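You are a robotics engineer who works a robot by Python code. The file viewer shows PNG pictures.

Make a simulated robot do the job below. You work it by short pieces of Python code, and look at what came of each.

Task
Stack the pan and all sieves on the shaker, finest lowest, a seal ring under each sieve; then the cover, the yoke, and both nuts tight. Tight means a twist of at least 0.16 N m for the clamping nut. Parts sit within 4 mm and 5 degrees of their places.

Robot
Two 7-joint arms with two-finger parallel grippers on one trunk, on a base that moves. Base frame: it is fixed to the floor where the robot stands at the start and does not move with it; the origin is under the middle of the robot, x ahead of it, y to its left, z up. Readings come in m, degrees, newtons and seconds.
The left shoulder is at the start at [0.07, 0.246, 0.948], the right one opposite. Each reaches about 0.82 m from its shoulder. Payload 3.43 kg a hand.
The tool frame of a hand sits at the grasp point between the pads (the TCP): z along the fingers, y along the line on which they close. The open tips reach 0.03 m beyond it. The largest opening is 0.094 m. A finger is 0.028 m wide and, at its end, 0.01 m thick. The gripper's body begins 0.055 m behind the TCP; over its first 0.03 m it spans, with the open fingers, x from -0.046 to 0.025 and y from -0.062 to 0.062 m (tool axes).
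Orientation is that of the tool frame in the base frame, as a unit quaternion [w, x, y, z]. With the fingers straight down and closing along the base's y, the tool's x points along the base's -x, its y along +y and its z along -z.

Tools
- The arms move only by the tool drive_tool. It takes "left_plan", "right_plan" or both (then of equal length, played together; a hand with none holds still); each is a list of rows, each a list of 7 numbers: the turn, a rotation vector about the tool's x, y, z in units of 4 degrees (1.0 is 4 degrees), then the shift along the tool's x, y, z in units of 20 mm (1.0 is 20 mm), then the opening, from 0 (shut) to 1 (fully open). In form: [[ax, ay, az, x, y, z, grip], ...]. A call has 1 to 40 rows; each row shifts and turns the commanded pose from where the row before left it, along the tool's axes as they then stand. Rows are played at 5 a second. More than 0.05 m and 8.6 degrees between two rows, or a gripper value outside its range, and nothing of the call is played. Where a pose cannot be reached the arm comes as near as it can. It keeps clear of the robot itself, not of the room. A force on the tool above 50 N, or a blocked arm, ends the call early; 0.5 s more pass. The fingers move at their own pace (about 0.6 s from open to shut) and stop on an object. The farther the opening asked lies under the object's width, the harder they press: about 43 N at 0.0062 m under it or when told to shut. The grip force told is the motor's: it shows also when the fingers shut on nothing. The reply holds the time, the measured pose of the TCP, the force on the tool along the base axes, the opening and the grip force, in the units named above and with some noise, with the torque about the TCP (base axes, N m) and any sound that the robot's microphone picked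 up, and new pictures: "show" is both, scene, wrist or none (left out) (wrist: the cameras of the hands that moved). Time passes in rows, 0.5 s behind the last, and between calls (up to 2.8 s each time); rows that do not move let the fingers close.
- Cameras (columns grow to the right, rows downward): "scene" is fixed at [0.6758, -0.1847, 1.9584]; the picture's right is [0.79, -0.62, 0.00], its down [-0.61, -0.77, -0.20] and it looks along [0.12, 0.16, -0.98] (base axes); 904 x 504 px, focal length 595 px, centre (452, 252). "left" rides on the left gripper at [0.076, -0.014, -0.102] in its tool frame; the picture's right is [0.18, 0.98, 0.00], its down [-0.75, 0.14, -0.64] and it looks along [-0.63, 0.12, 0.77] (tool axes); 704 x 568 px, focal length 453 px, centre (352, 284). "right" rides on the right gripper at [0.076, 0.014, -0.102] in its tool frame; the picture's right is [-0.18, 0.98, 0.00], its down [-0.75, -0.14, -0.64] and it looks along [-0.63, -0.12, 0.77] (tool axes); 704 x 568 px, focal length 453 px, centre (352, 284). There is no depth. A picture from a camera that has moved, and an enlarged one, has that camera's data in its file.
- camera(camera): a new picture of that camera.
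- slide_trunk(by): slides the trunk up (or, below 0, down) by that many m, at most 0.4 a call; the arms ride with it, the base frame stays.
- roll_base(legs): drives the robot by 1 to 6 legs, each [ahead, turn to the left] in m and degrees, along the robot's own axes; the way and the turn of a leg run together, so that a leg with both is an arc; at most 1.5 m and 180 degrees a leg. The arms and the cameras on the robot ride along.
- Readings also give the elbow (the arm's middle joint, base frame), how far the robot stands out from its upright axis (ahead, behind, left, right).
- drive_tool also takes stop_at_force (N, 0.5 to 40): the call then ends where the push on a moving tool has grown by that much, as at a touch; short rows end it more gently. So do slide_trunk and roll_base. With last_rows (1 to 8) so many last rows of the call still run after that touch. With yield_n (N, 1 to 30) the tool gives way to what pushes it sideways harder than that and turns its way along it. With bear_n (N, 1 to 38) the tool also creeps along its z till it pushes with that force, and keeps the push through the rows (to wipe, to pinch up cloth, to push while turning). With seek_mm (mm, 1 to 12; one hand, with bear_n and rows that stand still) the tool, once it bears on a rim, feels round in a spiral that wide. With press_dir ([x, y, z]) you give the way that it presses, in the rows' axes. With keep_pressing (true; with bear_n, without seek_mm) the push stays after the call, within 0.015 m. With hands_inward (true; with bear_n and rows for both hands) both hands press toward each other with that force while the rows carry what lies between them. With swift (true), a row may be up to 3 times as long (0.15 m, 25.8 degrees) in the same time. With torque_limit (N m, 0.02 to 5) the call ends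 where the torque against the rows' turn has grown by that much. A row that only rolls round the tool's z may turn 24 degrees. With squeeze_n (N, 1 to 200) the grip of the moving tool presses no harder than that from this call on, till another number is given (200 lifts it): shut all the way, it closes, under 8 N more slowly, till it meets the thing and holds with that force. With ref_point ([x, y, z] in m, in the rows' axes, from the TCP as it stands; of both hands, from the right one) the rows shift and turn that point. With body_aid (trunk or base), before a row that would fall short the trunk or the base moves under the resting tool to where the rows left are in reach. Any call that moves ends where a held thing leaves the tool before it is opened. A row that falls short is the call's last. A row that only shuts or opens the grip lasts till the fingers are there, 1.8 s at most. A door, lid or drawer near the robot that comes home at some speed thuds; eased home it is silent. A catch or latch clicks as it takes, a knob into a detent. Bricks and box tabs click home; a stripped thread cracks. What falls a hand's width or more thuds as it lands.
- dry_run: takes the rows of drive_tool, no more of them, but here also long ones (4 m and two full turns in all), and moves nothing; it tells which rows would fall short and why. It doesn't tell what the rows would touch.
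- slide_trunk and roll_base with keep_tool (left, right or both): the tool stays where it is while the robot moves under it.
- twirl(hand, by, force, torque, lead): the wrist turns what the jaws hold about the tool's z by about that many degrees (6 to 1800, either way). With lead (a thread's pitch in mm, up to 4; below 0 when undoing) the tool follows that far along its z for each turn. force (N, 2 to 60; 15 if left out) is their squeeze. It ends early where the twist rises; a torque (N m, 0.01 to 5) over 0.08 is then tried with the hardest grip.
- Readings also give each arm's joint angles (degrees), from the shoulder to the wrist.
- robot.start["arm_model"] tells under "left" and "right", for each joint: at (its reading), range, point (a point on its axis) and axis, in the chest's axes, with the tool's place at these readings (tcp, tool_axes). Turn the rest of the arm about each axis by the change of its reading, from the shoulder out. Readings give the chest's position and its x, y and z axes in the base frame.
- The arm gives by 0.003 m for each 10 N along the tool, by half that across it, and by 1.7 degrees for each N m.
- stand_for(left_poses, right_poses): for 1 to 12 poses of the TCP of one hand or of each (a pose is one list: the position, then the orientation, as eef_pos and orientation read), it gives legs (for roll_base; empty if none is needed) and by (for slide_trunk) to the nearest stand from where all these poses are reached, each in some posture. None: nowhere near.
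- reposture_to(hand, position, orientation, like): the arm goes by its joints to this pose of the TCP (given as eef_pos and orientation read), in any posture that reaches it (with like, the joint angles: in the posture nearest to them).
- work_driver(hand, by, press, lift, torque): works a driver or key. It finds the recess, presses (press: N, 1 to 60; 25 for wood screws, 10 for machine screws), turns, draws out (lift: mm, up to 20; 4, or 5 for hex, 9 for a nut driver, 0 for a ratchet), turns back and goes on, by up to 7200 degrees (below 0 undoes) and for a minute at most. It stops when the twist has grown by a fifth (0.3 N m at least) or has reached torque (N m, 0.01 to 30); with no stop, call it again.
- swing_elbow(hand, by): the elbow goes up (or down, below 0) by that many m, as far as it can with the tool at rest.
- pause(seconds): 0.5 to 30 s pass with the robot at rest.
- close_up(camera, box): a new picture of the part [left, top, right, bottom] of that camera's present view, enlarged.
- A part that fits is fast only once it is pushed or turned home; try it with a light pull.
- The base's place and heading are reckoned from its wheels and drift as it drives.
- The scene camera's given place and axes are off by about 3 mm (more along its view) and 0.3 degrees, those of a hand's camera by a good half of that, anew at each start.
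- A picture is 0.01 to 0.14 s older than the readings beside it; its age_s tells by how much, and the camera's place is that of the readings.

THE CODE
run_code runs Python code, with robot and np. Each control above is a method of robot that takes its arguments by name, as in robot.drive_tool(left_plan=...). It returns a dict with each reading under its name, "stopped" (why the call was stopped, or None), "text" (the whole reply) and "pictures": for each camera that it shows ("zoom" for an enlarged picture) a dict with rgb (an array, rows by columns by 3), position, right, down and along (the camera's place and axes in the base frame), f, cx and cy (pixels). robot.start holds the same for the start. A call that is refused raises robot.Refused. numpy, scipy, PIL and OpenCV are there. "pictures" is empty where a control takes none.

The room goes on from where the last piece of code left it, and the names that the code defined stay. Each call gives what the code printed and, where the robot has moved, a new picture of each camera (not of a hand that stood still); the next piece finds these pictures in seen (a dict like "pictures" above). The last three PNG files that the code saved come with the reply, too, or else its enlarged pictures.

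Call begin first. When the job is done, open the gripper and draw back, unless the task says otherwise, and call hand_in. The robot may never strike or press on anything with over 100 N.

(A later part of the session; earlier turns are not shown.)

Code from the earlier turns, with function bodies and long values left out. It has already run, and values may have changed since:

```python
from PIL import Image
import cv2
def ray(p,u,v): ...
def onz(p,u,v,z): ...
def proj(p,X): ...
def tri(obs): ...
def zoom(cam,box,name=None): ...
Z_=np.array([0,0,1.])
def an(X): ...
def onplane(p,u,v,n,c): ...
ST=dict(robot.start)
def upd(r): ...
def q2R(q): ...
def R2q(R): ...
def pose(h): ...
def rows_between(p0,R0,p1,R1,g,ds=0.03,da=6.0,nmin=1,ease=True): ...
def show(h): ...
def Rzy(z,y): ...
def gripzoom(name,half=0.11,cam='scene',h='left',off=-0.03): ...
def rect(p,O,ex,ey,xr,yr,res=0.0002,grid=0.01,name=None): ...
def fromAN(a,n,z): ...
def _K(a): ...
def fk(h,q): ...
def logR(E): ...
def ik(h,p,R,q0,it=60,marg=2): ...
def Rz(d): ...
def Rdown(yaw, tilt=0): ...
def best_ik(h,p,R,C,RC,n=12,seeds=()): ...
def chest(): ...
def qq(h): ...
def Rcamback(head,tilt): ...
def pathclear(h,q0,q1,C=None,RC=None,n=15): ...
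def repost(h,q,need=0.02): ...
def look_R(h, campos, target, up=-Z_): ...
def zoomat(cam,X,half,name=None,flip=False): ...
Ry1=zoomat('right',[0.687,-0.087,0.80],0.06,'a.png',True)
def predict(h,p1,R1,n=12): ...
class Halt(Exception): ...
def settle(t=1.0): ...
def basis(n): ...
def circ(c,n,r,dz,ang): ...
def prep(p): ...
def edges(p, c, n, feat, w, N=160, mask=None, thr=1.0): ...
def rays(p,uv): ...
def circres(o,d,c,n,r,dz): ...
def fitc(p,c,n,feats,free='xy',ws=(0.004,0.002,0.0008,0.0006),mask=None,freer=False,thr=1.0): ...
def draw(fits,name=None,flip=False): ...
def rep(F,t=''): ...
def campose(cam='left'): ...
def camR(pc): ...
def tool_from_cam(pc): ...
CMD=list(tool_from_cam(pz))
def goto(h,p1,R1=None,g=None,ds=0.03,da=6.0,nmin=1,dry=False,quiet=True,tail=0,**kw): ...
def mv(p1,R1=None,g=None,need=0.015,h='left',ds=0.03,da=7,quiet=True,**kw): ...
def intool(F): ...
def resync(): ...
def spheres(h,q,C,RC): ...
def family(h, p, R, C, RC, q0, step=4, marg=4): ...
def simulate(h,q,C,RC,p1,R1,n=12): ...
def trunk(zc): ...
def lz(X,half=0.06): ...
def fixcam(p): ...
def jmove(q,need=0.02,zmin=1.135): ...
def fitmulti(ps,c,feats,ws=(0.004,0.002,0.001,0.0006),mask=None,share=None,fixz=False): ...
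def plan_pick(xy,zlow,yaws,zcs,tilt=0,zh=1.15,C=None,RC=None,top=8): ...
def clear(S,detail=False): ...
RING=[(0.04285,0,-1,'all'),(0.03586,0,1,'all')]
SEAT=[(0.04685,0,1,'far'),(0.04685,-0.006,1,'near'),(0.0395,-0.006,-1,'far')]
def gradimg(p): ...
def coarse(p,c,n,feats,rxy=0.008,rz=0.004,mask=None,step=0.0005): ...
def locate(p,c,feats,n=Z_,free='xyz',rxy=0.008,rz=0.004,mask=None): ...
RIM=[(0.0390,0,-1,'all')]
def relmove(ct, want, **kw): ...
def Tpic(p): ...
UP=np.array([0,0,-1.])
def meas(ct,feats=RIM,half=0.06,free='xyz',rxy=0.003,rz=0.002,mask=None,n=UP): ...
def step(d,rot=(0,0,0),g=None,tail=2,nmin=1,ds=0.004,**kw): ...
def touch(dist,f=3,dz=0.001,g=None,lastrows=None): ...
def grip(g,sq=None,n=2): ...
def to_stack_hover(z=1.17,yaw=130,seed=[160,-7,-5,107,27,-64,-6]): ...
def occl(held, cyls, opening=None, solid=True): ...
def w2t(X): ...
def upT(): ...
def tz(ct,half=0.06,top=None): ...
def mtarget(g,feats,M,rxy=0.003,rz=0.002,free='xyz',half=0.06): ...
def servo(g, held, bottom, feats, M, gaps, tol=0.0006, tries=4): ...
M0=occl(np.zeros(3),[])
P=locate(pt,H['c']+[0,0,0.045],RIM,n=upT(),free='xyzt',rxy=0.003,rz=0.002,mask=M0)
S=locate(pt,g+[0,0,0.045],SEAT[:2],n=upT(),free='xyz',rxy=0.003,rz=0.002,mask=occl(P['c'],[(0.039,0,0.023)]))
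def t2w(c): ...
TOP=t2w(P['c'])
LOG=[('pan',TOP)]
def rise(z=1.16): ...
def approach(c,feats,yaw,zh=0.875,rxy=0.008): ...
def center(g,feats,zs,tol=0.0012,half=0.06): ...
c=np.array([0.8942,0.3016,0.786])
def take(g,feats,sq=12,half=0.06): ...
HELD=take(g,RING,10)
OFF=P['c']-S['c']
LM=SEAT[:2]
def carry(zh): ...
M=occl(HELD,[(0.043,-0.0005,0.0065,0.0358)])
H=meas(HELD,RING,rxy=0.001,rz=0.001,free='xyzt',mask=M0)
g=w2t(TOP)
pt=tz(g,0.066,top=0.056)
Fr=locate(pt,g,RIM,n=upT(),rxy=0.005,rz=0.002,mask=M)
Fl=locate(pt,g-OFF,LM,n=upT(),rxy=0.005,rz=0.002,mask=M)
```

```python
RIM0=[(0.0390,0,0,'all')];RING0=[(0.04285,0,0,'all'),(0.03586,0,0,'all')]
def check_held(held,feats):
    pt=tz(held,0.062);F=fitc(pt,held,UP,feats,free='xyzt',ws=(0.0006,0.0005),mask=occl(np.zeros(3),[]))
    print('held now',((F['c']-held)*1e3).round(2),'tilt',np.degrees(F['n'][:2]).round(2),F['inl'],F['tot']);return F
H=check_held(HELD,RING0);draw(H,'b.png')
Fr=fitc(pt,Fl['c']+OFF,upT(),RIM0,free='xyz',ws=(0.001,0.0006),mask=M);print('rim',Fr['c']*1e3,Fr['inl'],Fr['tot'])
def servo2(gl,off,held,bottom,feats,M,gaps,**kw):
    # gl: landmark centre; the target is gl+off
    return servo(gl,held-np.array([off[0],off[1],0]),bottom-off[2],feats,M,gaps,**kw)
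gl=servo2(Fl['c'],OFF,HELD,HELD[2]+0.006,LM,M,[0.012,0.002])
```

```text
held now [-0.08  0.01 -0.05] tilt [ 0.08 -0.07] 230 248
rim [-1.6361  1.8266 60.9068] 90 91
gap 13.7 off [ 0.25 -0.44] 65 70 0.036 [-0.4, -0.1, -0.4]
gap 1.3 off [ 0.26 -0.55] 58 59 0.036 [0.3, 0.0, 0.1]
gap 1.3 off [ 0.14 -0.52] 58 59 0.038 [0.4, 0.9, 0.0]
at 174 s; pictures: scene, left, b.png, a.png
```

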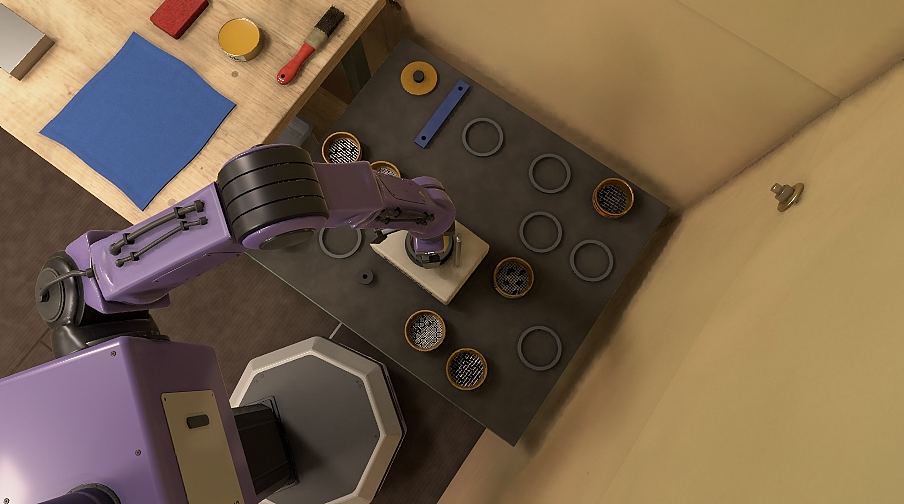

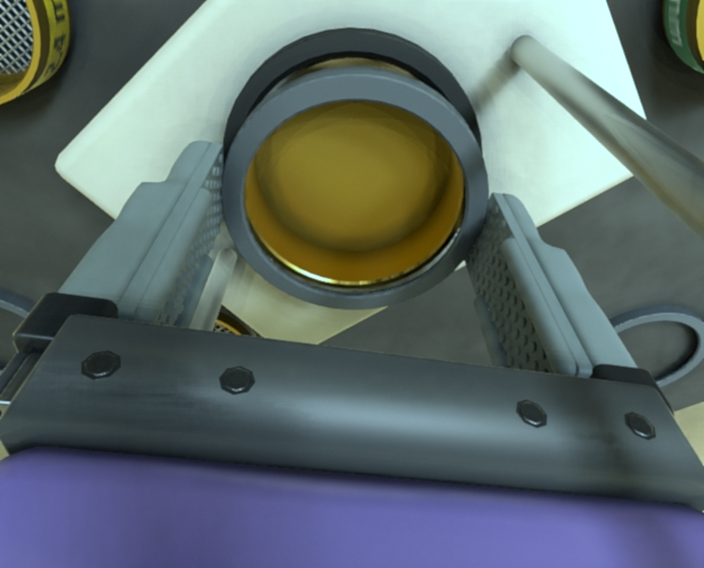

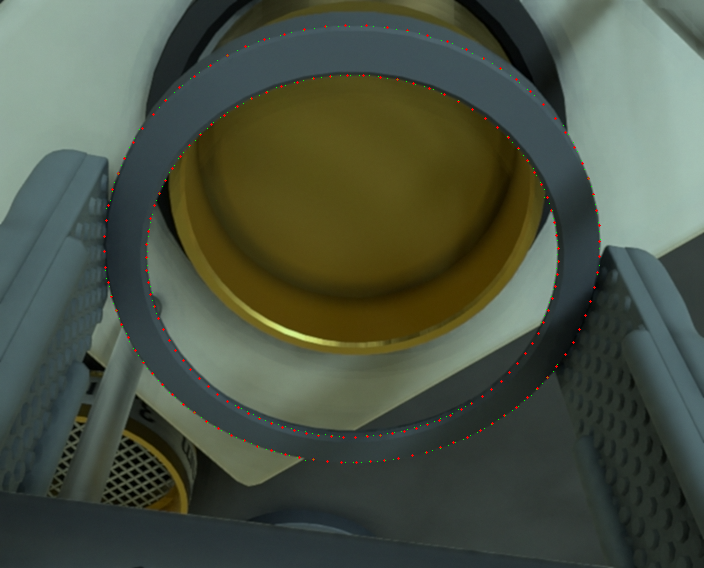

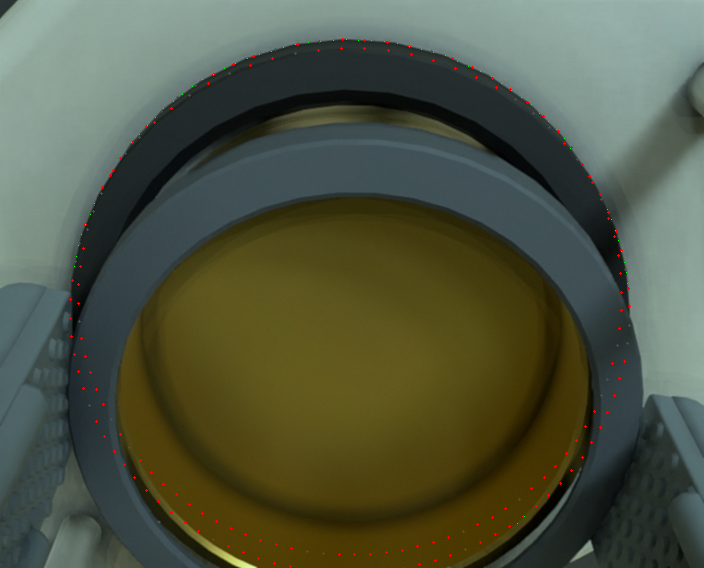

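```python
z0=ST['left_eef_pos'][2]
r=touch(0.009,3);print(r['stopped'],r['left_contact_force'],z0-r['left_eef_pos'][2])
H=check_held(HELD,RING0)
F=mtarget(gl-[0,0,0.005],LM,M,rz=0.003);gl=F['c'];print('ring rel. rim',(H['c']-gl-OFF)*1e3);draw(F,'a.png')
```

```text
stopped in row 9 (left hand): the force on the tool changed by as much as was asked; the commanded pose now lies on the row's line, as far along as the tool got [-0.2, 0.4, 0.4] 0.006000000000000005
held now [-0.06 -0.   -0.13] tilt [ 0.28 -0.06] 217 233
ring rel. rim [ 0.2983  0.6169 -1.565 ]
at 176 s; pictures: scene, left, a.png
```

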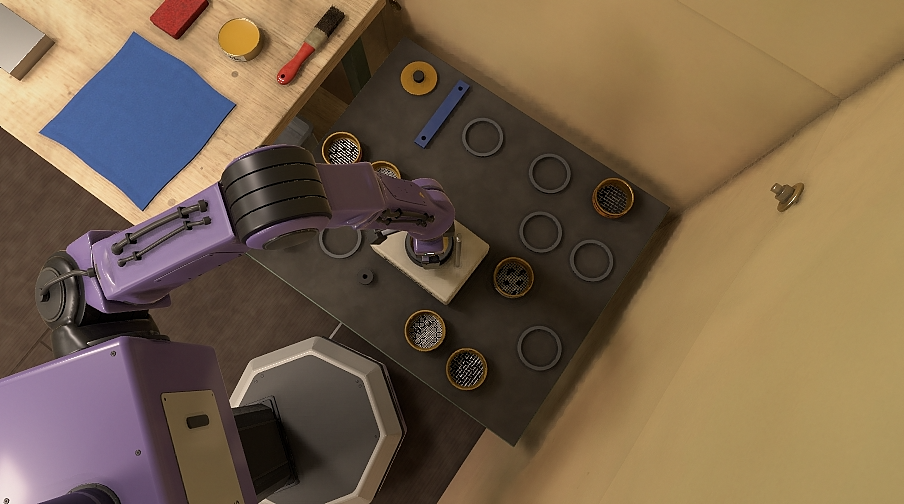

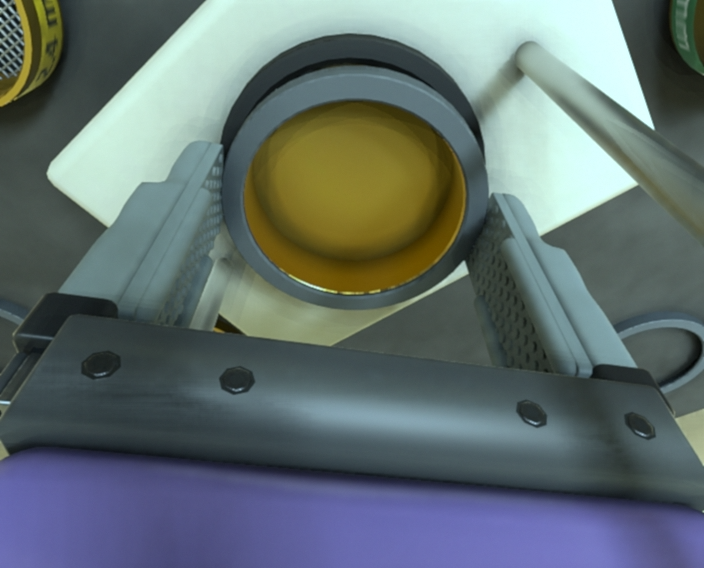

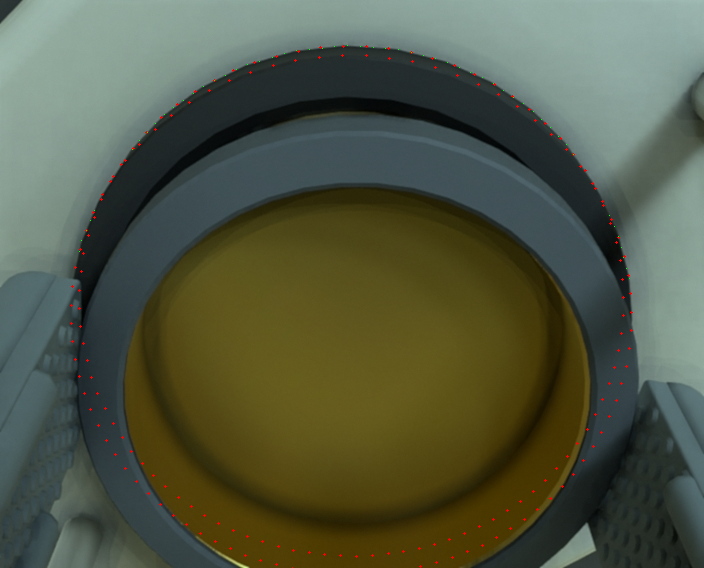

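```python
def release_check(held,feats,gl,lm,cyl,name,g=1.0,up=0.04):
    grip(g,n=3);step([0,0,-up],ds=0.01)
    pt=tz(held+[0,0,up+0.008],0.066,top=0.055)
    P=locate(pt,held+[0,0,up],feats,n=upT(),free='xyzt',rxy=0.002,rz=0.002,mask=occl(np.zeros(3),[]))
    S=locate(pt,gl+[0,0,up],lm,n=upT(),free='xyz',rxy=0.002,rz=0.002,mask=occl(P['c'],cyl))
    T=t2w(P['c']);print(name,'top',T,'tilt',np.degrees(P['n'][:2]-upT()[:2]).round(2),P['inl'],P['tot'],'landmark',S['inl'],S['tot'],'diff',((P['c']-S['c'])*1e3).round(2));draw([P,S],'a.png')
    LOG.append((name,T));return P,S,T
RCYL=[(0.043,-0.0005,0.0065,0.0358)]
P,S,TOP=release_check(HELD,RING0,gl,LM,RCYL,'ring1')
```

```text
open 0.094 gf 0.0 F [-0.7, 0.9, 0.3] None
ring1 top [0.7958 0.0345 0.8654] tilt [ 0.28 -0.03] 232 265 landmark 62 62 diff [ -0.42   1.03 -19.01]
at 179 s; pictures: scene, left, a.png
```

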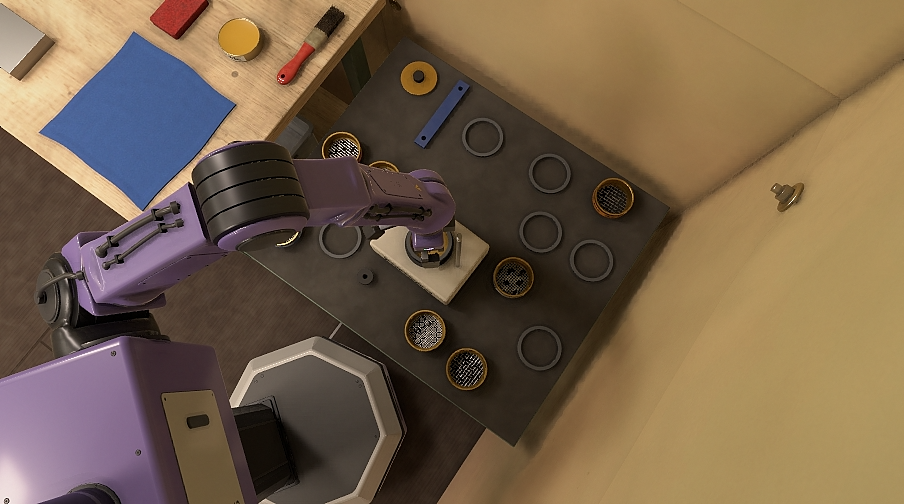

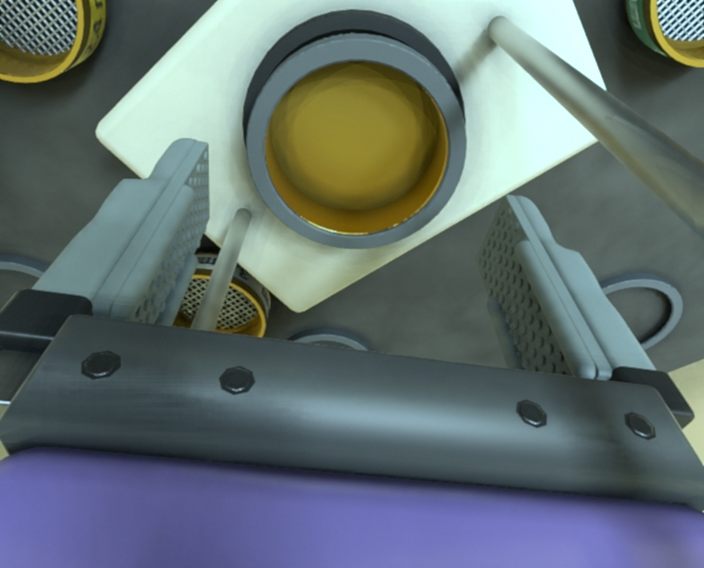

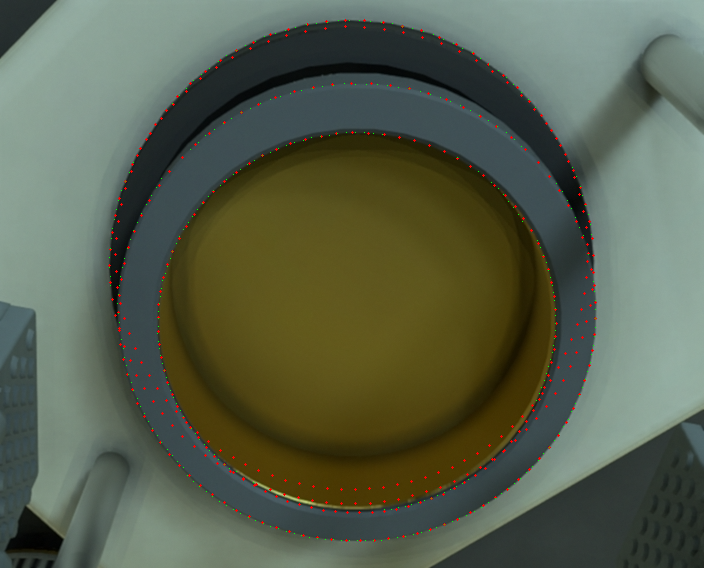

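```python
rise()
c=np.array([0.8015,0.2062,0.809])
mv([c[0],c[1],1.16],Rdown(110),g=1.0)
print(predict('left',np.array([c[0],c[1],0.82]),Rdown(110)))
g=approach(c,RIM,110,zh=0.89)
g=center(g,RIM,[0.04,0.016]);show('left')
```

```text
(True, array([112.2666,  26.1876,  -7.0556,  93.7726,  -5.9378, -18.9706, -47.0384]), {'post0': 0.053, 'post1': 0.182, 'wallR': 0.473, 'wallB': 0.244, 'frame': 0.535, 'bench': 0.091, 'table': 0.052})
found [0.8022 0.2051 0.8098] [-0.0058  2.048  79.5298] 160 160 0.023
[-1.03 -0.1  39.33] 160 160 [0.4, 0.4, -0.3]
[-0.3   0.9  16.94] 158 160 [0.1, -0.9, 0.3]
left p [0.8024 0.2061 0.8262] an [ 0.8276 -0.0375  0.8262] z [-0.006 -0.004 -1.   ] y [ 0.797  0.604 -0.007] F [0.1, -0.9, 0.3] M [0.02, 0.0, -0.04] open 0.094 0.0 
   q [113.8, 26.7, -7.3, 94.5, -6.3, -20.2, -46.5] elbow an [ 0.708 -0.001  1.329] chest [0.2591, -0.0584, 1.2519]
at 193 s; pictures: scene, left, a.png
```

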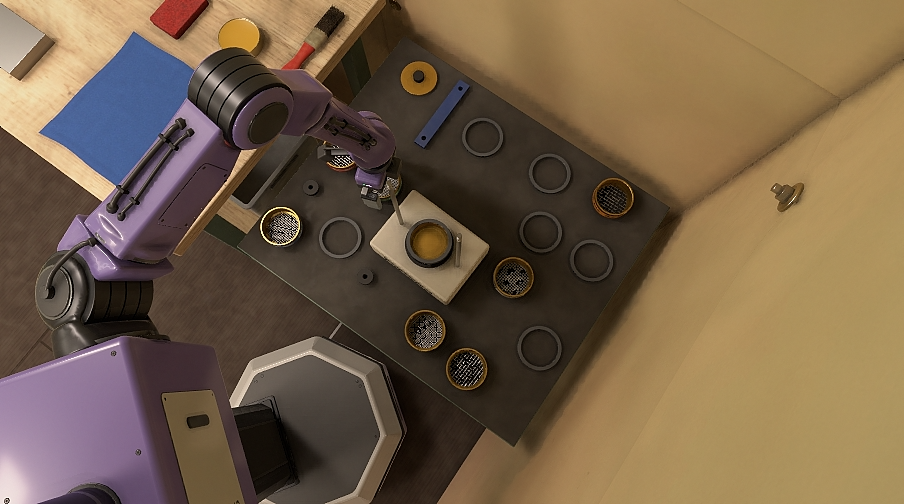

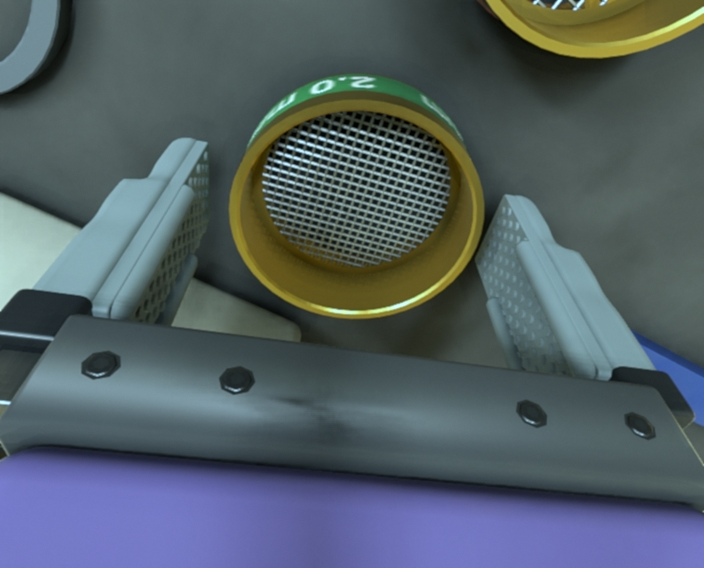

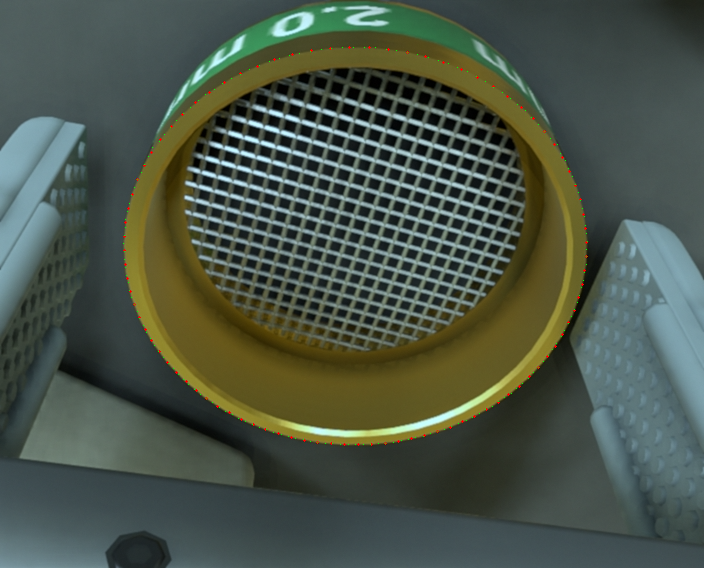

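```python
HELD=take(g,RIM,15)
SCYL=[(0.0393,0,0.023),(0.035,0.023,0.0305)]
RLM=[(0.04285,0,0,'all'),(0.04285,-0.0057,0,'near'),(0.03586,0,0,'all')]
carry(TOP[2]+HELD[2]+0.0305+0.025)
H=check_held(HELD,RIM0)
M=occl(HELD,SCYL)
F=mtarget(w2t(TOP),RLM,M,rxy=0.005);print(F['c']*1e3,w2t(TOP)*1e3,F['inl'],F['tot'],[len(e) for e in F['E']],F['med']);draw(F,'a.png')
```

```text
open 0.0765 gf 12.8 F [-0.2, 0.1, 0.5] None
weight [-0.04, -0.27, -0.6] 0.0765
held [-0.08  0.36 16.56] tilt [-0.02 -0.41] 120 120
q [162.3, -6.0, -4.5, 105.9, 26.7, -67.0, -4.2] stopped None minclear post0 0.091
left p [0.7931 0.0329 1.1708] an [ 0.7681 -0.2004  1.1708] z [ 0.  0. -1.] y [0.541 0.841 0.   ] F [-0.6, -0.1, -0.3] M [-0.04, 0.0, -0.03] open 0.0765 13.1 
   q [162.3, -6.1, -4.5, 105.9, 26.9, -67.0, -3.8] elbow an [ 0.506 -0.056  1.516] chest [0.2597, -0.0599, 1.2521]
held now [-0.12  0.01  0.1 ] tilt [ 0.02 -0.38] 132 133
[ 0.4381  1.8306 72.2601] [-0.2951  1.8567 72.2327] 93 103 [31, 46, 26] 0.06611351274828786
at 207 s; pictures: scene, left, a.png
```

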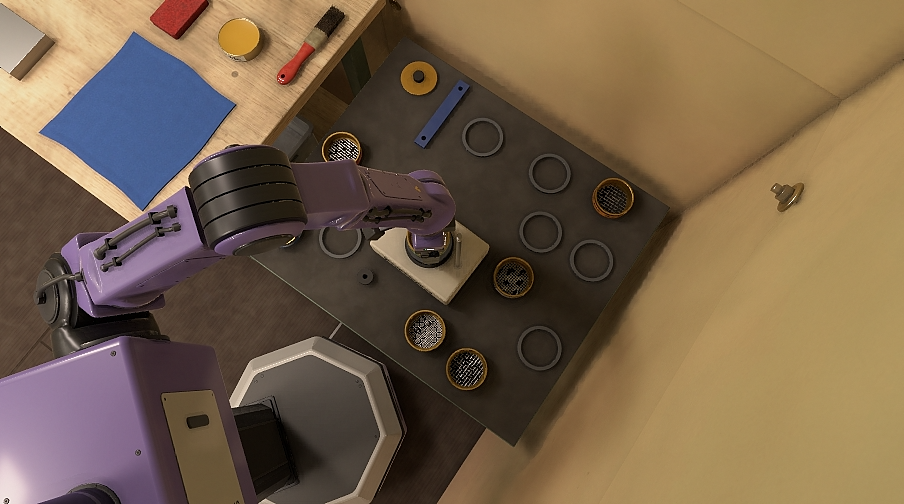

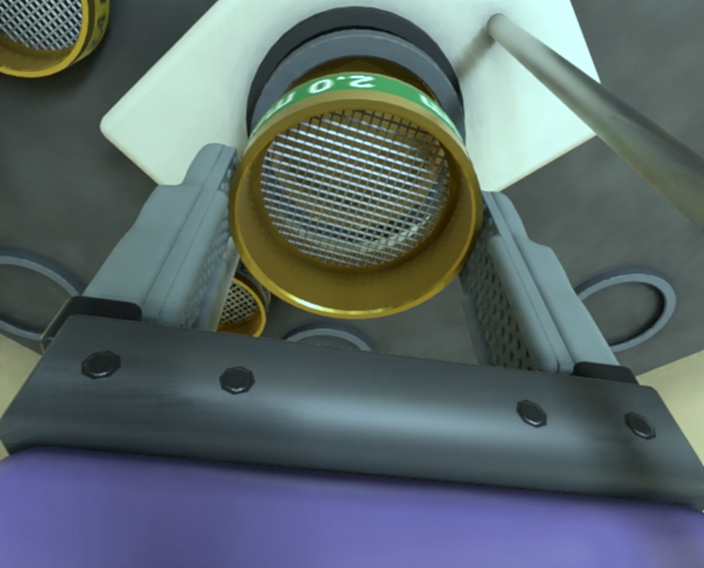

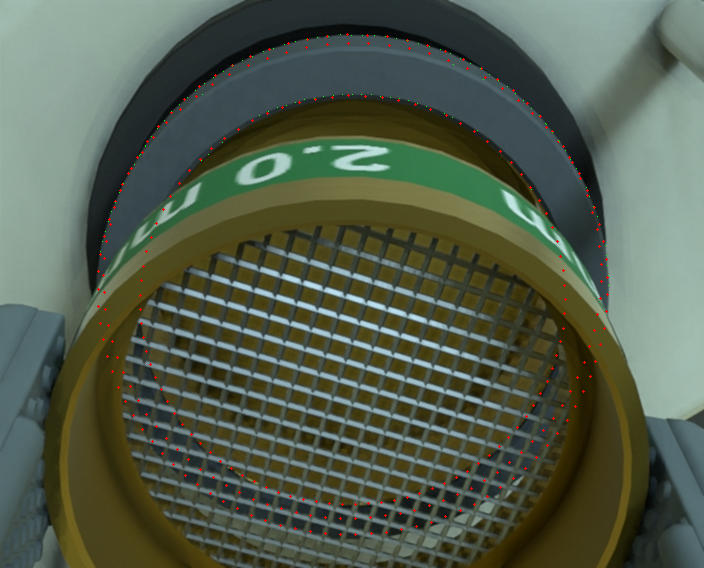

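```python
gl=servo2(F['c'],np.array([-0.0001,-0.0004,0]),HELD,HELD[2]+0.0305,RLM,M,[0.010,0.002])
z0=ST['left_eef_pos'][2]
r=touch(0.014,4);print(r['stopped'],r['left_contact_force'],z0-r['left_eef_pos'][2])
H=check_held(HELD,RIM0)
F=mtarget(gl-[0,0,z0-r['left_eef_pos'][2]],RLM[:2],M,rz=0.002);gl=F['c'];print('sieve rel. ring',(H['c']-gl)*1e3,F['inl'],F['tot']);draw(F,'a.png')
```

```text
gap 11.0 off [ 0.61 -0.36] 95 98 0.072 [1.2, -0.5, 0.0]
gap 1.7 off [-0.79 -0.82] 64 68 0.035 [-0.6, 0.6, -1.1]
gap 1.3 off [0.04 0.31] 68 73 0.038 [0.1, -0.3, -0.1]
stopped in row 9 (left hand): the force on the tool changed by as much as was asked; the commanded pose now lies on the row's line, as far along as the tool got [-0.4, 0.7, -0.4] 0.006099999999999994
held now [-0.11  0.04  0.13] tilt [-0.07 -0.55] 126 127
sieve rel. ring [ -0.6399  -0.8784 -25.2686] 69 73
at 212 s; pictures: scene, left, a.png
```

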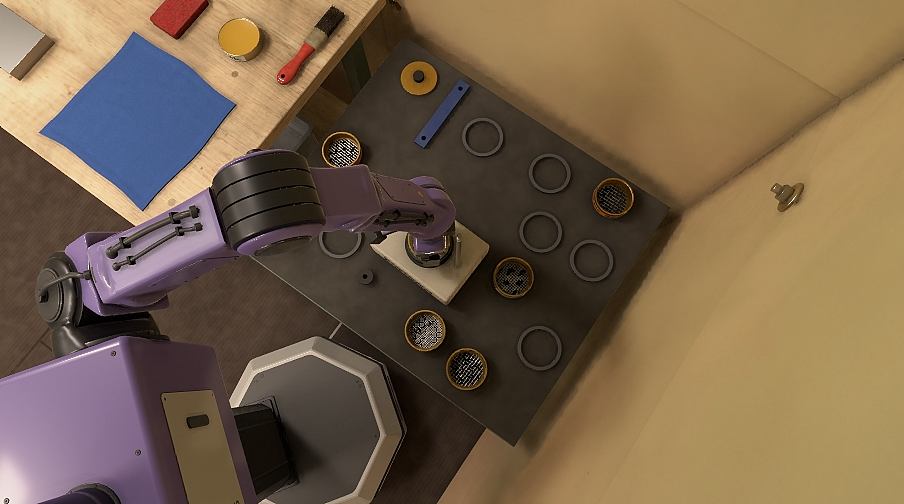

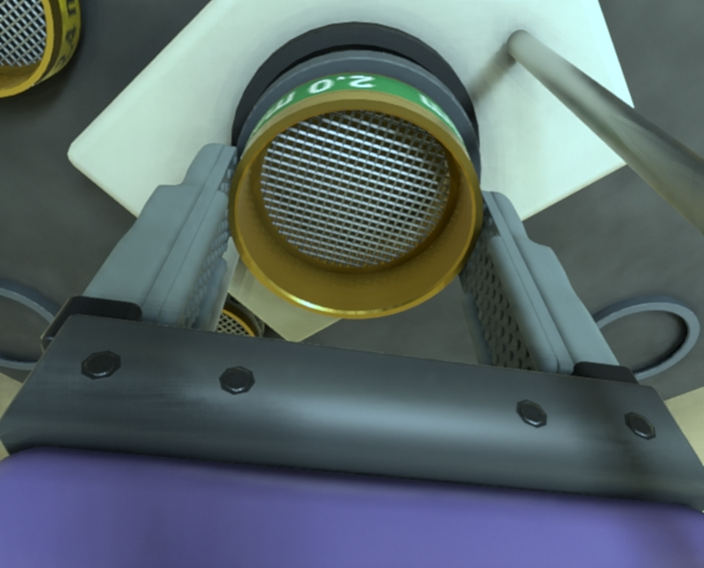

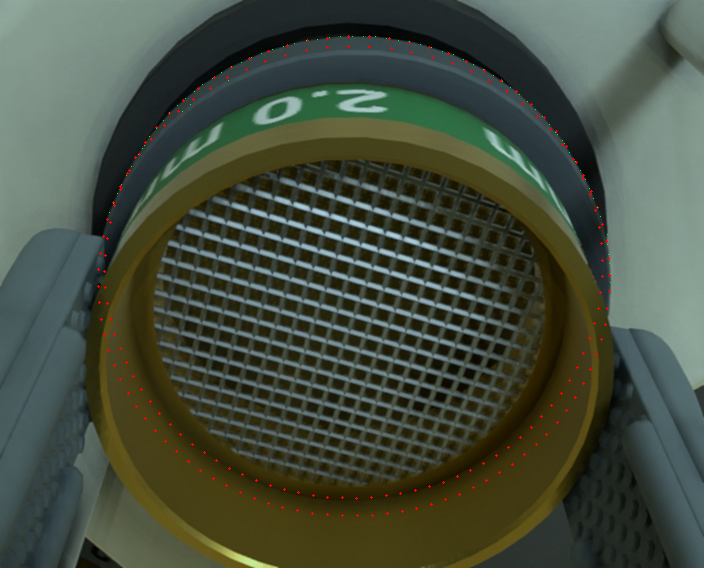

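```python
P,S,TOP=release_check(HELD,RIM0,gl,RLM[:2],SCYL[:1],'green',g=0.95)
pt=P['p'];S2=locate(pt,S['c']+[0.0004,-0.001,0.019],SEAT[:2],n=upT(),mask=occl(S['c'],[(0.043,0,0.006)]),rxy=0.002,rz=0.002);print('vs seat',(P['c']-S2['c'])*1e3,S2['inl'])
# wall height from the low side view of the yellow sieve
Fy=locate(Ry1,[0.687,-0.087,0.81],RIM0,rxy=0.006,rz=0.005);print(Fy['c'],Fy['inl'],Fy['tot'])
im=Ry1['rgb'].copy()
for r_,dz,col in [(0.039,0,(255,0,0)),(0.039,-0.023,(0,255,0)),(0.039,-0.025,(0,255,255)),(0.0345,-0.0305,(255,0,255))]:
    for u in proj(Ry1,circ(Fy['c'],Z_,r_,dz,np.linspace(0,6.283,120))[0]): cv2.circle(im,(int(u[0]),int(u[1])),1,col,-1)
Image.fromarray(im[::-1,::-1]).save('b.png')
```

```text
open 0.089 gf 0.0 F [-0.9, 0.0, 0.3] None
green top [0.7954 0.0337 0.8899] tilt [-0.02  0.05] 153 155 landmark 76 91 diff [ -0.66  -0.65 -24.48]
vs seat [ -0.8662   0.0837 -43.3134] 62
[ 0.7056 -0.0857  0.8075] 45 83
at 215 s; pictures: scene, left, a.png, b.png
```

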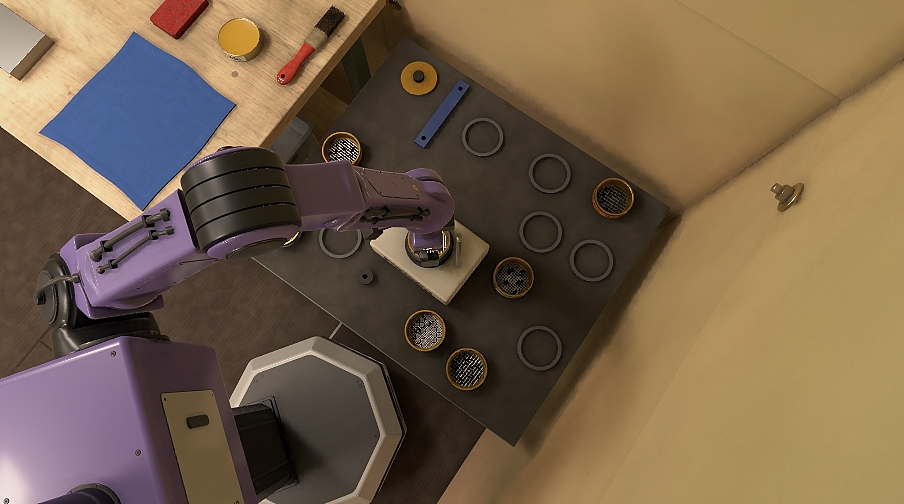

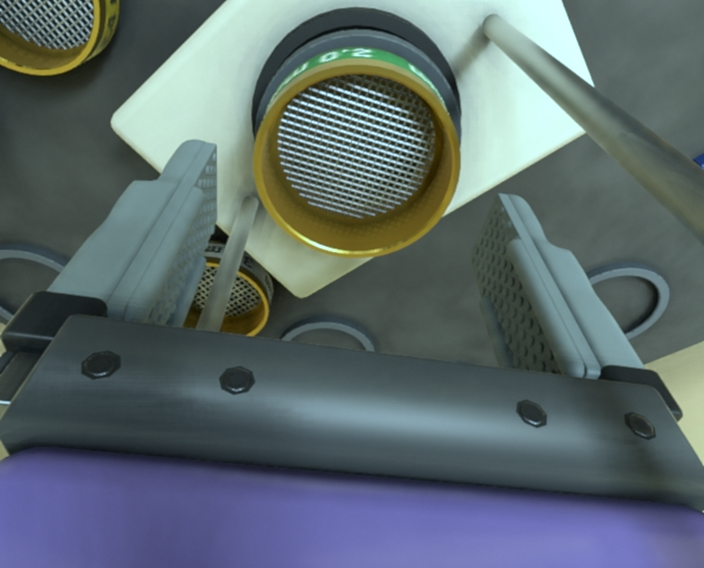

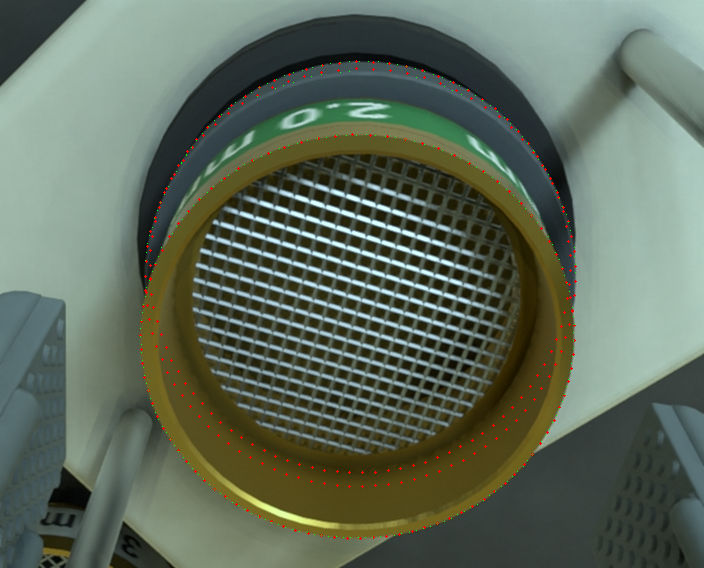

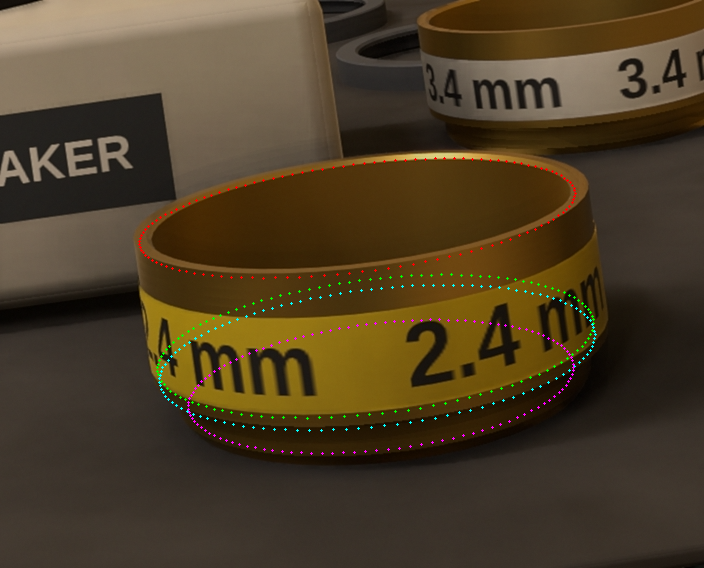

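```python
OFF=P['c']-S['c'];DEV=(P['c']-S2['c'])[:2]   # DEV: top piece's offset from the seat axis, tool frame at yaw 130
def fetch(c,kind,yaw,q=None):
    global HELD
    c=np.array(c,float)
    if CMD[0][2]<1.14: rise()
    if q is not None: jmove(q)
    mv([c[0],c[1],1.16],Rdown(yaw),g=1.0)
    ok,qe,D=predict('left',np.array([c[0],c[1],0.812]),Rdown(yaw));print(ok,qe.round(0),min(D,key=D.get),min(D.values()))
    if not ok or min(D.values())<0.015: raise Halt('descent not clear')
    if kind=='ring':
        g=approach(c,RING,yaw);g=center(g,RING,[0.037,0.0265]);HELD=take(g,RING,10)
    else:
        g=approach(c,RIM,yaw,zh=0.89);g=center(g,RIM,[0.04,0.016]);HELD=take(g,RIM,15)
def bias(): return np.array([*np.clip(-DEV*0.5,-0.0003,0.0003),0])
def set_ring(name,docarry=True):
    global P,S,TOP,OFF,DEV,gl,M,OFFS
    if docarry: carry(TOP[2]+0.032+0.025)
    H=check_held(HELD,RING0)
    if np.linalg.norm(H['c']-HELD)>0.0008: raise Halt('ring moved in the fingers')
    M=occl(HELD,RCYL);Fl=mtarget(w2t(TOP)-OFF,RLM[:2],M,rxy=0.005)
    Fr=fitc(Fl['p'],Fl['c']+OFF,upT(),RIM0,free='xyz',ws=(0.001,0.0006),mask=M);print('rim',Fr['c']*1e3,Fr['inl'],'via ring',(Fl['c']+OFF)*1e3,Fl['inl'])
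    if np.linalg.norm((Fr['c']-Fl['c']-OFF)[:2])>0.001: draw([Fr,Fl],'a.png');raise Halt('landmarks disagree')
    gl=servo2(Fl['c'],OFF+bias(),HELD,HELD[2]+0.006,RLM[:2],M,[0.011,0.0025])
    z0=ST['left_eef_pos'][2];r=touch(0.011,3);dz=z0-r['left_eef_pos'][2];print(bool(r['stopped']),r['left_contact_force'],dz)
    H=check_held(HELD,RING0);F=mtarget(gl-[0,0,dz],RLM[:2],M,rz=0.002);gl=F['c'];rel=H['c']-gl-OFF;print('ring rel. rim',rel*1e3,F['inl']);draw([F],'a.png')
    if not r['stopped'] or rel[2]<-0.0035 or np.abs(np.degrees(H['n'][:2])).max()>1.5: raise Halt('not seated?')
    P,S,TOP=release_check(HELD,RING0,gl,RLM[:2],RCYL,name);OFFS=P['c']-S['c']-OFF;DEV=DEV+OFFS[:2];print('over rim',OFFS*1e3,'DEV',DEV*1e3)
def set_sieve(name,docarry=True):
    global P,S,TOP,OFF,DEV,gl,M
    if docarry: carry(TOP[2]+HELD[2]+0.0305+0.022)
    H=check_held(HELD,RIM0)
    if np.linalg.norm(H['c']-HELD)>0.0008: raise Halt('sieve moved in the fingers')
    M=occl(HELD,SCYL);F=mtarget(w2t(TOP),RLM,M,rxy=0.005);print(F['c']*1e3,F['inl'],F['tot'])
    gl=servo2(F['c'],np.array([-OFFS[0]/2,-OFFS[1]/2,0])+bias(),HELD,HELD[2]+0.0305,RLM,M,[0.010,0.0025])
    z0=ST['left_eef_pos'][2];r=touch(0.014,4);dz=z0-r['left_eef_pos'][2];print(bool(r['stopped']),r['left_contact_force'],dz)
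    H=check_held(HELD,RIM0);F=mtarget(gl-[0,0,dz],RLM[:2],M,rz=0.002);gl=F['c'];rel=H['c']-gl;print('sieve rel. ring',rel*1e3,F['inl']);draw(F,'a.png')
    if not r['stopped'] or rel[2]<-0.027 or np.abs(np.degrees(H['n'][:2])).max()>1.5: raise Halt('not seated?')
    P,S,TOP=release_check(HELD,RIM0,gl,RLM[:2],SCYL[:1],name,g=0.95);OFF=P['c']-S['c'];DEV=DEV+OFF[:2];print('DEV',DEV*1e3)
rise()
c=np.array([0.6652,0.1675,0.7855]);print(an(c))
o=plan_pick(c,0.81,[100,130,160,190],[1.25],top=6)
```

```text
[ 0.6851 -0.0343  0.7855]
at 219 s; pictures: scene, left
```

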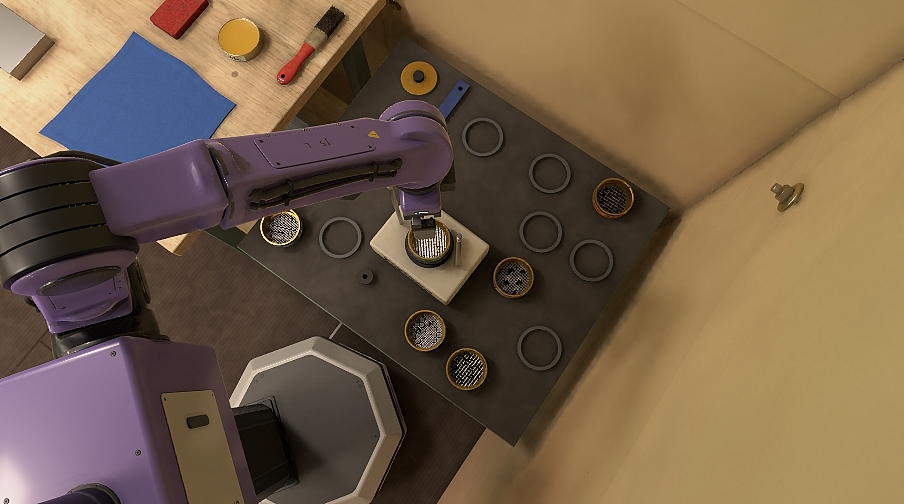

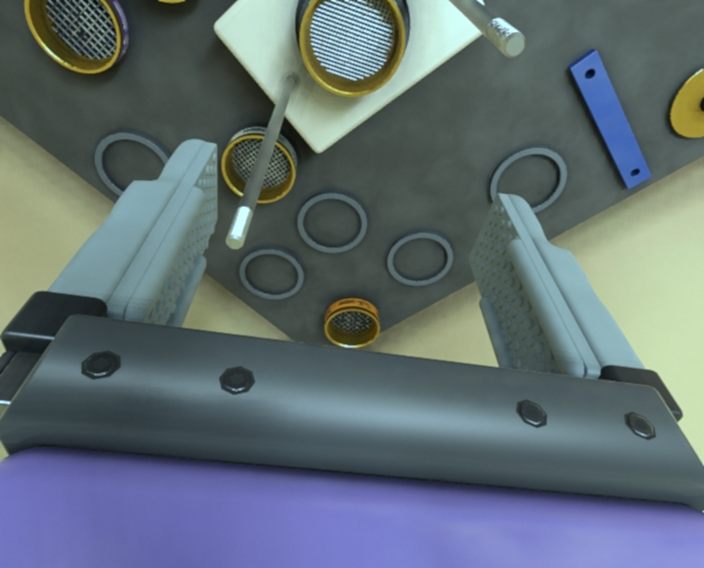

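```python
def simpath(wps,q=None,C=None,RC=None,verbose=True):
    if C is None:C,RC=chest()
    q=qq('left') if q is None else q;res=[]
    for p,R in wps:
        ok,q,m,lm=simulate('left',q,C,RC,np.array(p,float),R);res.append((ok,m,lm))
        if verbose: print(an(p).round(3),ok,q.round(0),'clear %.3f lim %.0f'%(m,lm))
    return all(r[0] for r in res),min(r[1] for r in res),min(r[2] for r in res),q
for wp in [[fromAN(0.78,-0.04,1.14),fromAN(0.74,-0.02,1.05),fromAN(0.685,-0.034,0.95),fromAN(0.685,-0.034,0.81)]]:
    for yaw in [130,110]:
        simpath([(p,Rdown(yaw)) for p in wp]);print()
```

```text
[ 0.78 -0.04  1.14] True [169.   4. -23. 120.  16. -57. -24.] clear 0.069 lim 1
[ 0.74 -0.02  1.05] True [162.   8. -24. 131.   9. -35. -32.] clear 0.069 lim 1
[ 0.685 -0.034  0.95 ] True [146.  12. -17. 137.   5.  -8. -37.] clear 0.063 lim 7
[ 0.685 -0.034  0.81 ] True [114.  20.  -8. 120.   0.   9. -41.] clear 0.042 lim 8

[ 0.78 -0.04  1.14] True [169.   4. -23. 120.  16. -57. -44.] clear 0.072 lim 1
[ 0.74 -0.02  1.05] True [162.   8. -24. 131.   9. -35. -52.] clear 0.071 lim 1
[ 0.685 -0.034  0.95 ] True [146.  12. -17. 137.   5.  -8. -57.] clear 0.062 lim 7
[ 0.685 -0.034  0.81 ] True [114.  20.  -8. 120.   1.   9. -61.] clear 0.042 lim 8
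at 219 s; pictures: none, as the robot has not moved
```

```python
C,RC=chest();h1=fromAN(0.78,-0.03,1.15)
for q in family('left',h1,Rdown(130),C,RC,[165,50,10,115,-30,-80,30],step=14):
    print('start',q.round(0));simpath([(p,Rdown(130)) for p in [fromAN(0.735,-0.02,1.06),fromAN(0.685,-0.034,0.95),fromAN(0.685,-0.034,0.88),fromAN(0.685,-0.034,0.81)]],q=q)
```

```text
start [156. -19. -39. 120.  54. -68. -50.]
[ 0.735 -0.02   1.06 ] True [152. -16. -34. 132.  58. -47. -66.] clear 0.078 lim 4
[ 0.685 -0.034  0.95 ] True [141.  -1. -20. 137.  68. -16. -90.] clear 0.064 lim 7
[ 0.685 -0.034  0.88 ] True [ 131.   22.  -12.  130.   63.    6. -105.] clear 0.073 lim 8
[ 0.685 -0.034  0.81 ] True [ 115.   34.   -2.  120.   50.   17. -105.] clear 0.042 lim 15
start [158. -17. -37. 120.  50. -66. -49.]
[ 0.735 -0.02   1.06 ] True [154. -14. -32. 132.  53. -45. -63.] clear 0.078 lim 6
[ 0.685 -0.034  0.95 ] True [142.   2. -19. 137.  60. -13. -84.] clear 0.064 lim 7
[ 0.685 -0.034  0.88 ] True [130.  20. -12. 130.  55.   5. -95.] clear 0.073 lim 8
[ 0.685 -0.034  0.81 ] True [115.  31.  -4. 120.  45.  15. -97.] clear 0.042 lim 15
start [162. -11. -33. 120.  41. -62. -43.]
[ 0.735 -0.02   1.06 ] True [157.  -7. -29. 132.  41. -41. -56.] clear 0.078 lim 8
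[ 0.685 -0.034  0.95 ] True [144.   7. -18. 137.  42. -10. -70.] clear 0.064 lim 7
[ 0.685 -0.034  0.88 ] True [130.  18. -13. 130.  37.   3. -76.] clear 0.073 lim 7
[ 0.685 -0.034  0.81 ] True [115.  26.  -6. 120.  32.  11. -79.] clear 0.042 lim 15
start [166.  -5. -30. 120.  31. -60. -37.]
[ 0.735 -0.02   1.06 ] True [161.  -2. -27. 132.  29. -38. -47.] clear 0.078 lim 5
[ 0.685 -0.034  0.95 ] True [145.   9. -18. 137.  27.  -9. -57.] clear 0.064 lim 7
[ 0.685 -0.034  0.88 ] True [130.  17. -13. 130.  23.   3. -61.] clear 0.073 lim 7
[ 0.685 -0.034  0.81 ] True [114.  23.  -7. 120.  20.  10. -64.] clear 0.042 lim 15
at 219 s; pictures: none, as the robot has not moved
```

```python
WP=[fromAN(0.815,-0.03,1.15),fromAN(0.79,-0.015,1.03),fromAN(0.70,-0.03,0.93)]
ok,m,lm,_=simpath([(p,Rdown(130)) for p in WP+[fromAN(0.685,-0.034,0.875),fromAN(0.685,-0.034,0.81)]]);assert ok and m>0.03
for p in WP: mv(p,Rdown(130),g=1.0,ds=0.02,quiet=False)
def approach(c,feats,yaw,zh=0.875,rxy=0.008,pre=0.95,tilt=0):
    c=np.array(c,float)
    if pre: mv([c[0],c[1],pre],Rdown(yaw),g=1.0,need=0.012)
    mv([c[0],c[1],zh],Rdown(yaw),g=1.0,ds=0.015,tail=2,need=0.012)
    F=mtarget(w2t(c),feats,None,rxy=rxy,rz=0.004);print('found',t2w(F['c']),F['c']*1e3,F['inl'],F['tot'],'%.3f'%F['med']);draw(F,'a.png')
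    if F['inl']<0.7*F['tot'] or F['inl']<80: raise Halt('poor fit')
    return F['c']
g=approach(c,RING,130,pre=None);show('left');g=center(g,RING,[0.037,0.0265]);HELD=take(g,RING,10);show('left')
```

```text
[ 0.815 -0.03   1.15 ] True [166.   8. -25. 112.  15. -61. -24.] clear 0.070 lim 4
[ 0.79  -0.015  1.03 ] True [154.  13. -25. 120.   8. -36. -33.] clear 0.058 lim 5
[ 0.7  -0.03  0.93] True [141.  14. -17. 133.   4.  -7. -38.] clear 0.059 lim 11
[ 0.685 -0.034  0.875] True [128.  17. -13. 129.   2.   3. -39.] clear 0.067 lim 12
[ 0.685 -0.034  0.81 ] True [114.  20.  -8. 120.   0.   9. -41.] clear 0.042 lim 15
err mm [-1.5  0.5 -0.3] deg [-0.11  0.03  0.23]
pred q [166.   8. -25. 112.  15. -61. -24.] got [166.   8. -25. 112.  16. -61. -24.] clear 0.07 0.089
err mm [-0.5 -0.   0.3] deg [0.03 0.11 0.23]
pred q [154.  13. -25. 120.   9. -36. -33.] got [154.  13. -24. 120.   8. -36. -32.] clear 0.059 0.063
err mm [ 0.3 -1.4  1.3] deg [0.03 0.11 0.23]
pred q [141.  14. -17. 133.   3.  -7. -37.] got [141.  14. -17. 133.   3.  -7. -36.] clear 0.059 0.067
found [0.6665 0.1668 0.7855] [-2.346   1.025  89.4545] 320 320 0.041
left p [0.6648 0.1678 0.8748] an [ 0.6848 -0.0339  0.8748] z [-0.001 -0.002 -1.   ] y [ 0.541  0.841 -0.002] F [-0.6, -0.6, -0.4] M [0.03, 0.0, -0.01] open 0.094 0.1 
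   q [128.6, 16.5, -12.6, 129.4, 0.9, 2.9, -38.0] elbow an [ 0.671 -0.029  1.401] chest [0.2595, -0.0589, 1.2515]
[-0.7   0.18 37.38] 293 320 [0.4, 0.0, -0.4]
[-0.68 -0.3  26.64] 282 314 [-0.4, -0.7, -0.6]
open 0.0853 gf 11.3 F [-0.6, -0.6, -0.1] None
weight [-0.08, 0.04, -0.05] 0.0853
held [-0.18  0.39 25.98] tilt [ 1.2  -0.08] 218 232
left p [0.6668 0.168  0.8363] an [ 0.6868 -0.0343  0.8363] z [-0.002  0.001 -1.   ] y [ 0.541  0.841 -0.001] F [-0.3, -0.3, -0.2] M [0.0, 0.01, 0.0] open 0.0853 11.3 
   q [119.9, 18.0, -9.9, 123.7, -0.4, 6.2, -38.1] elbow an [ 0.687 -0.039  1.363] chest [0.2594, -0.059, 1.2515]
at 234 s; pictures: scene, left, a.png
```

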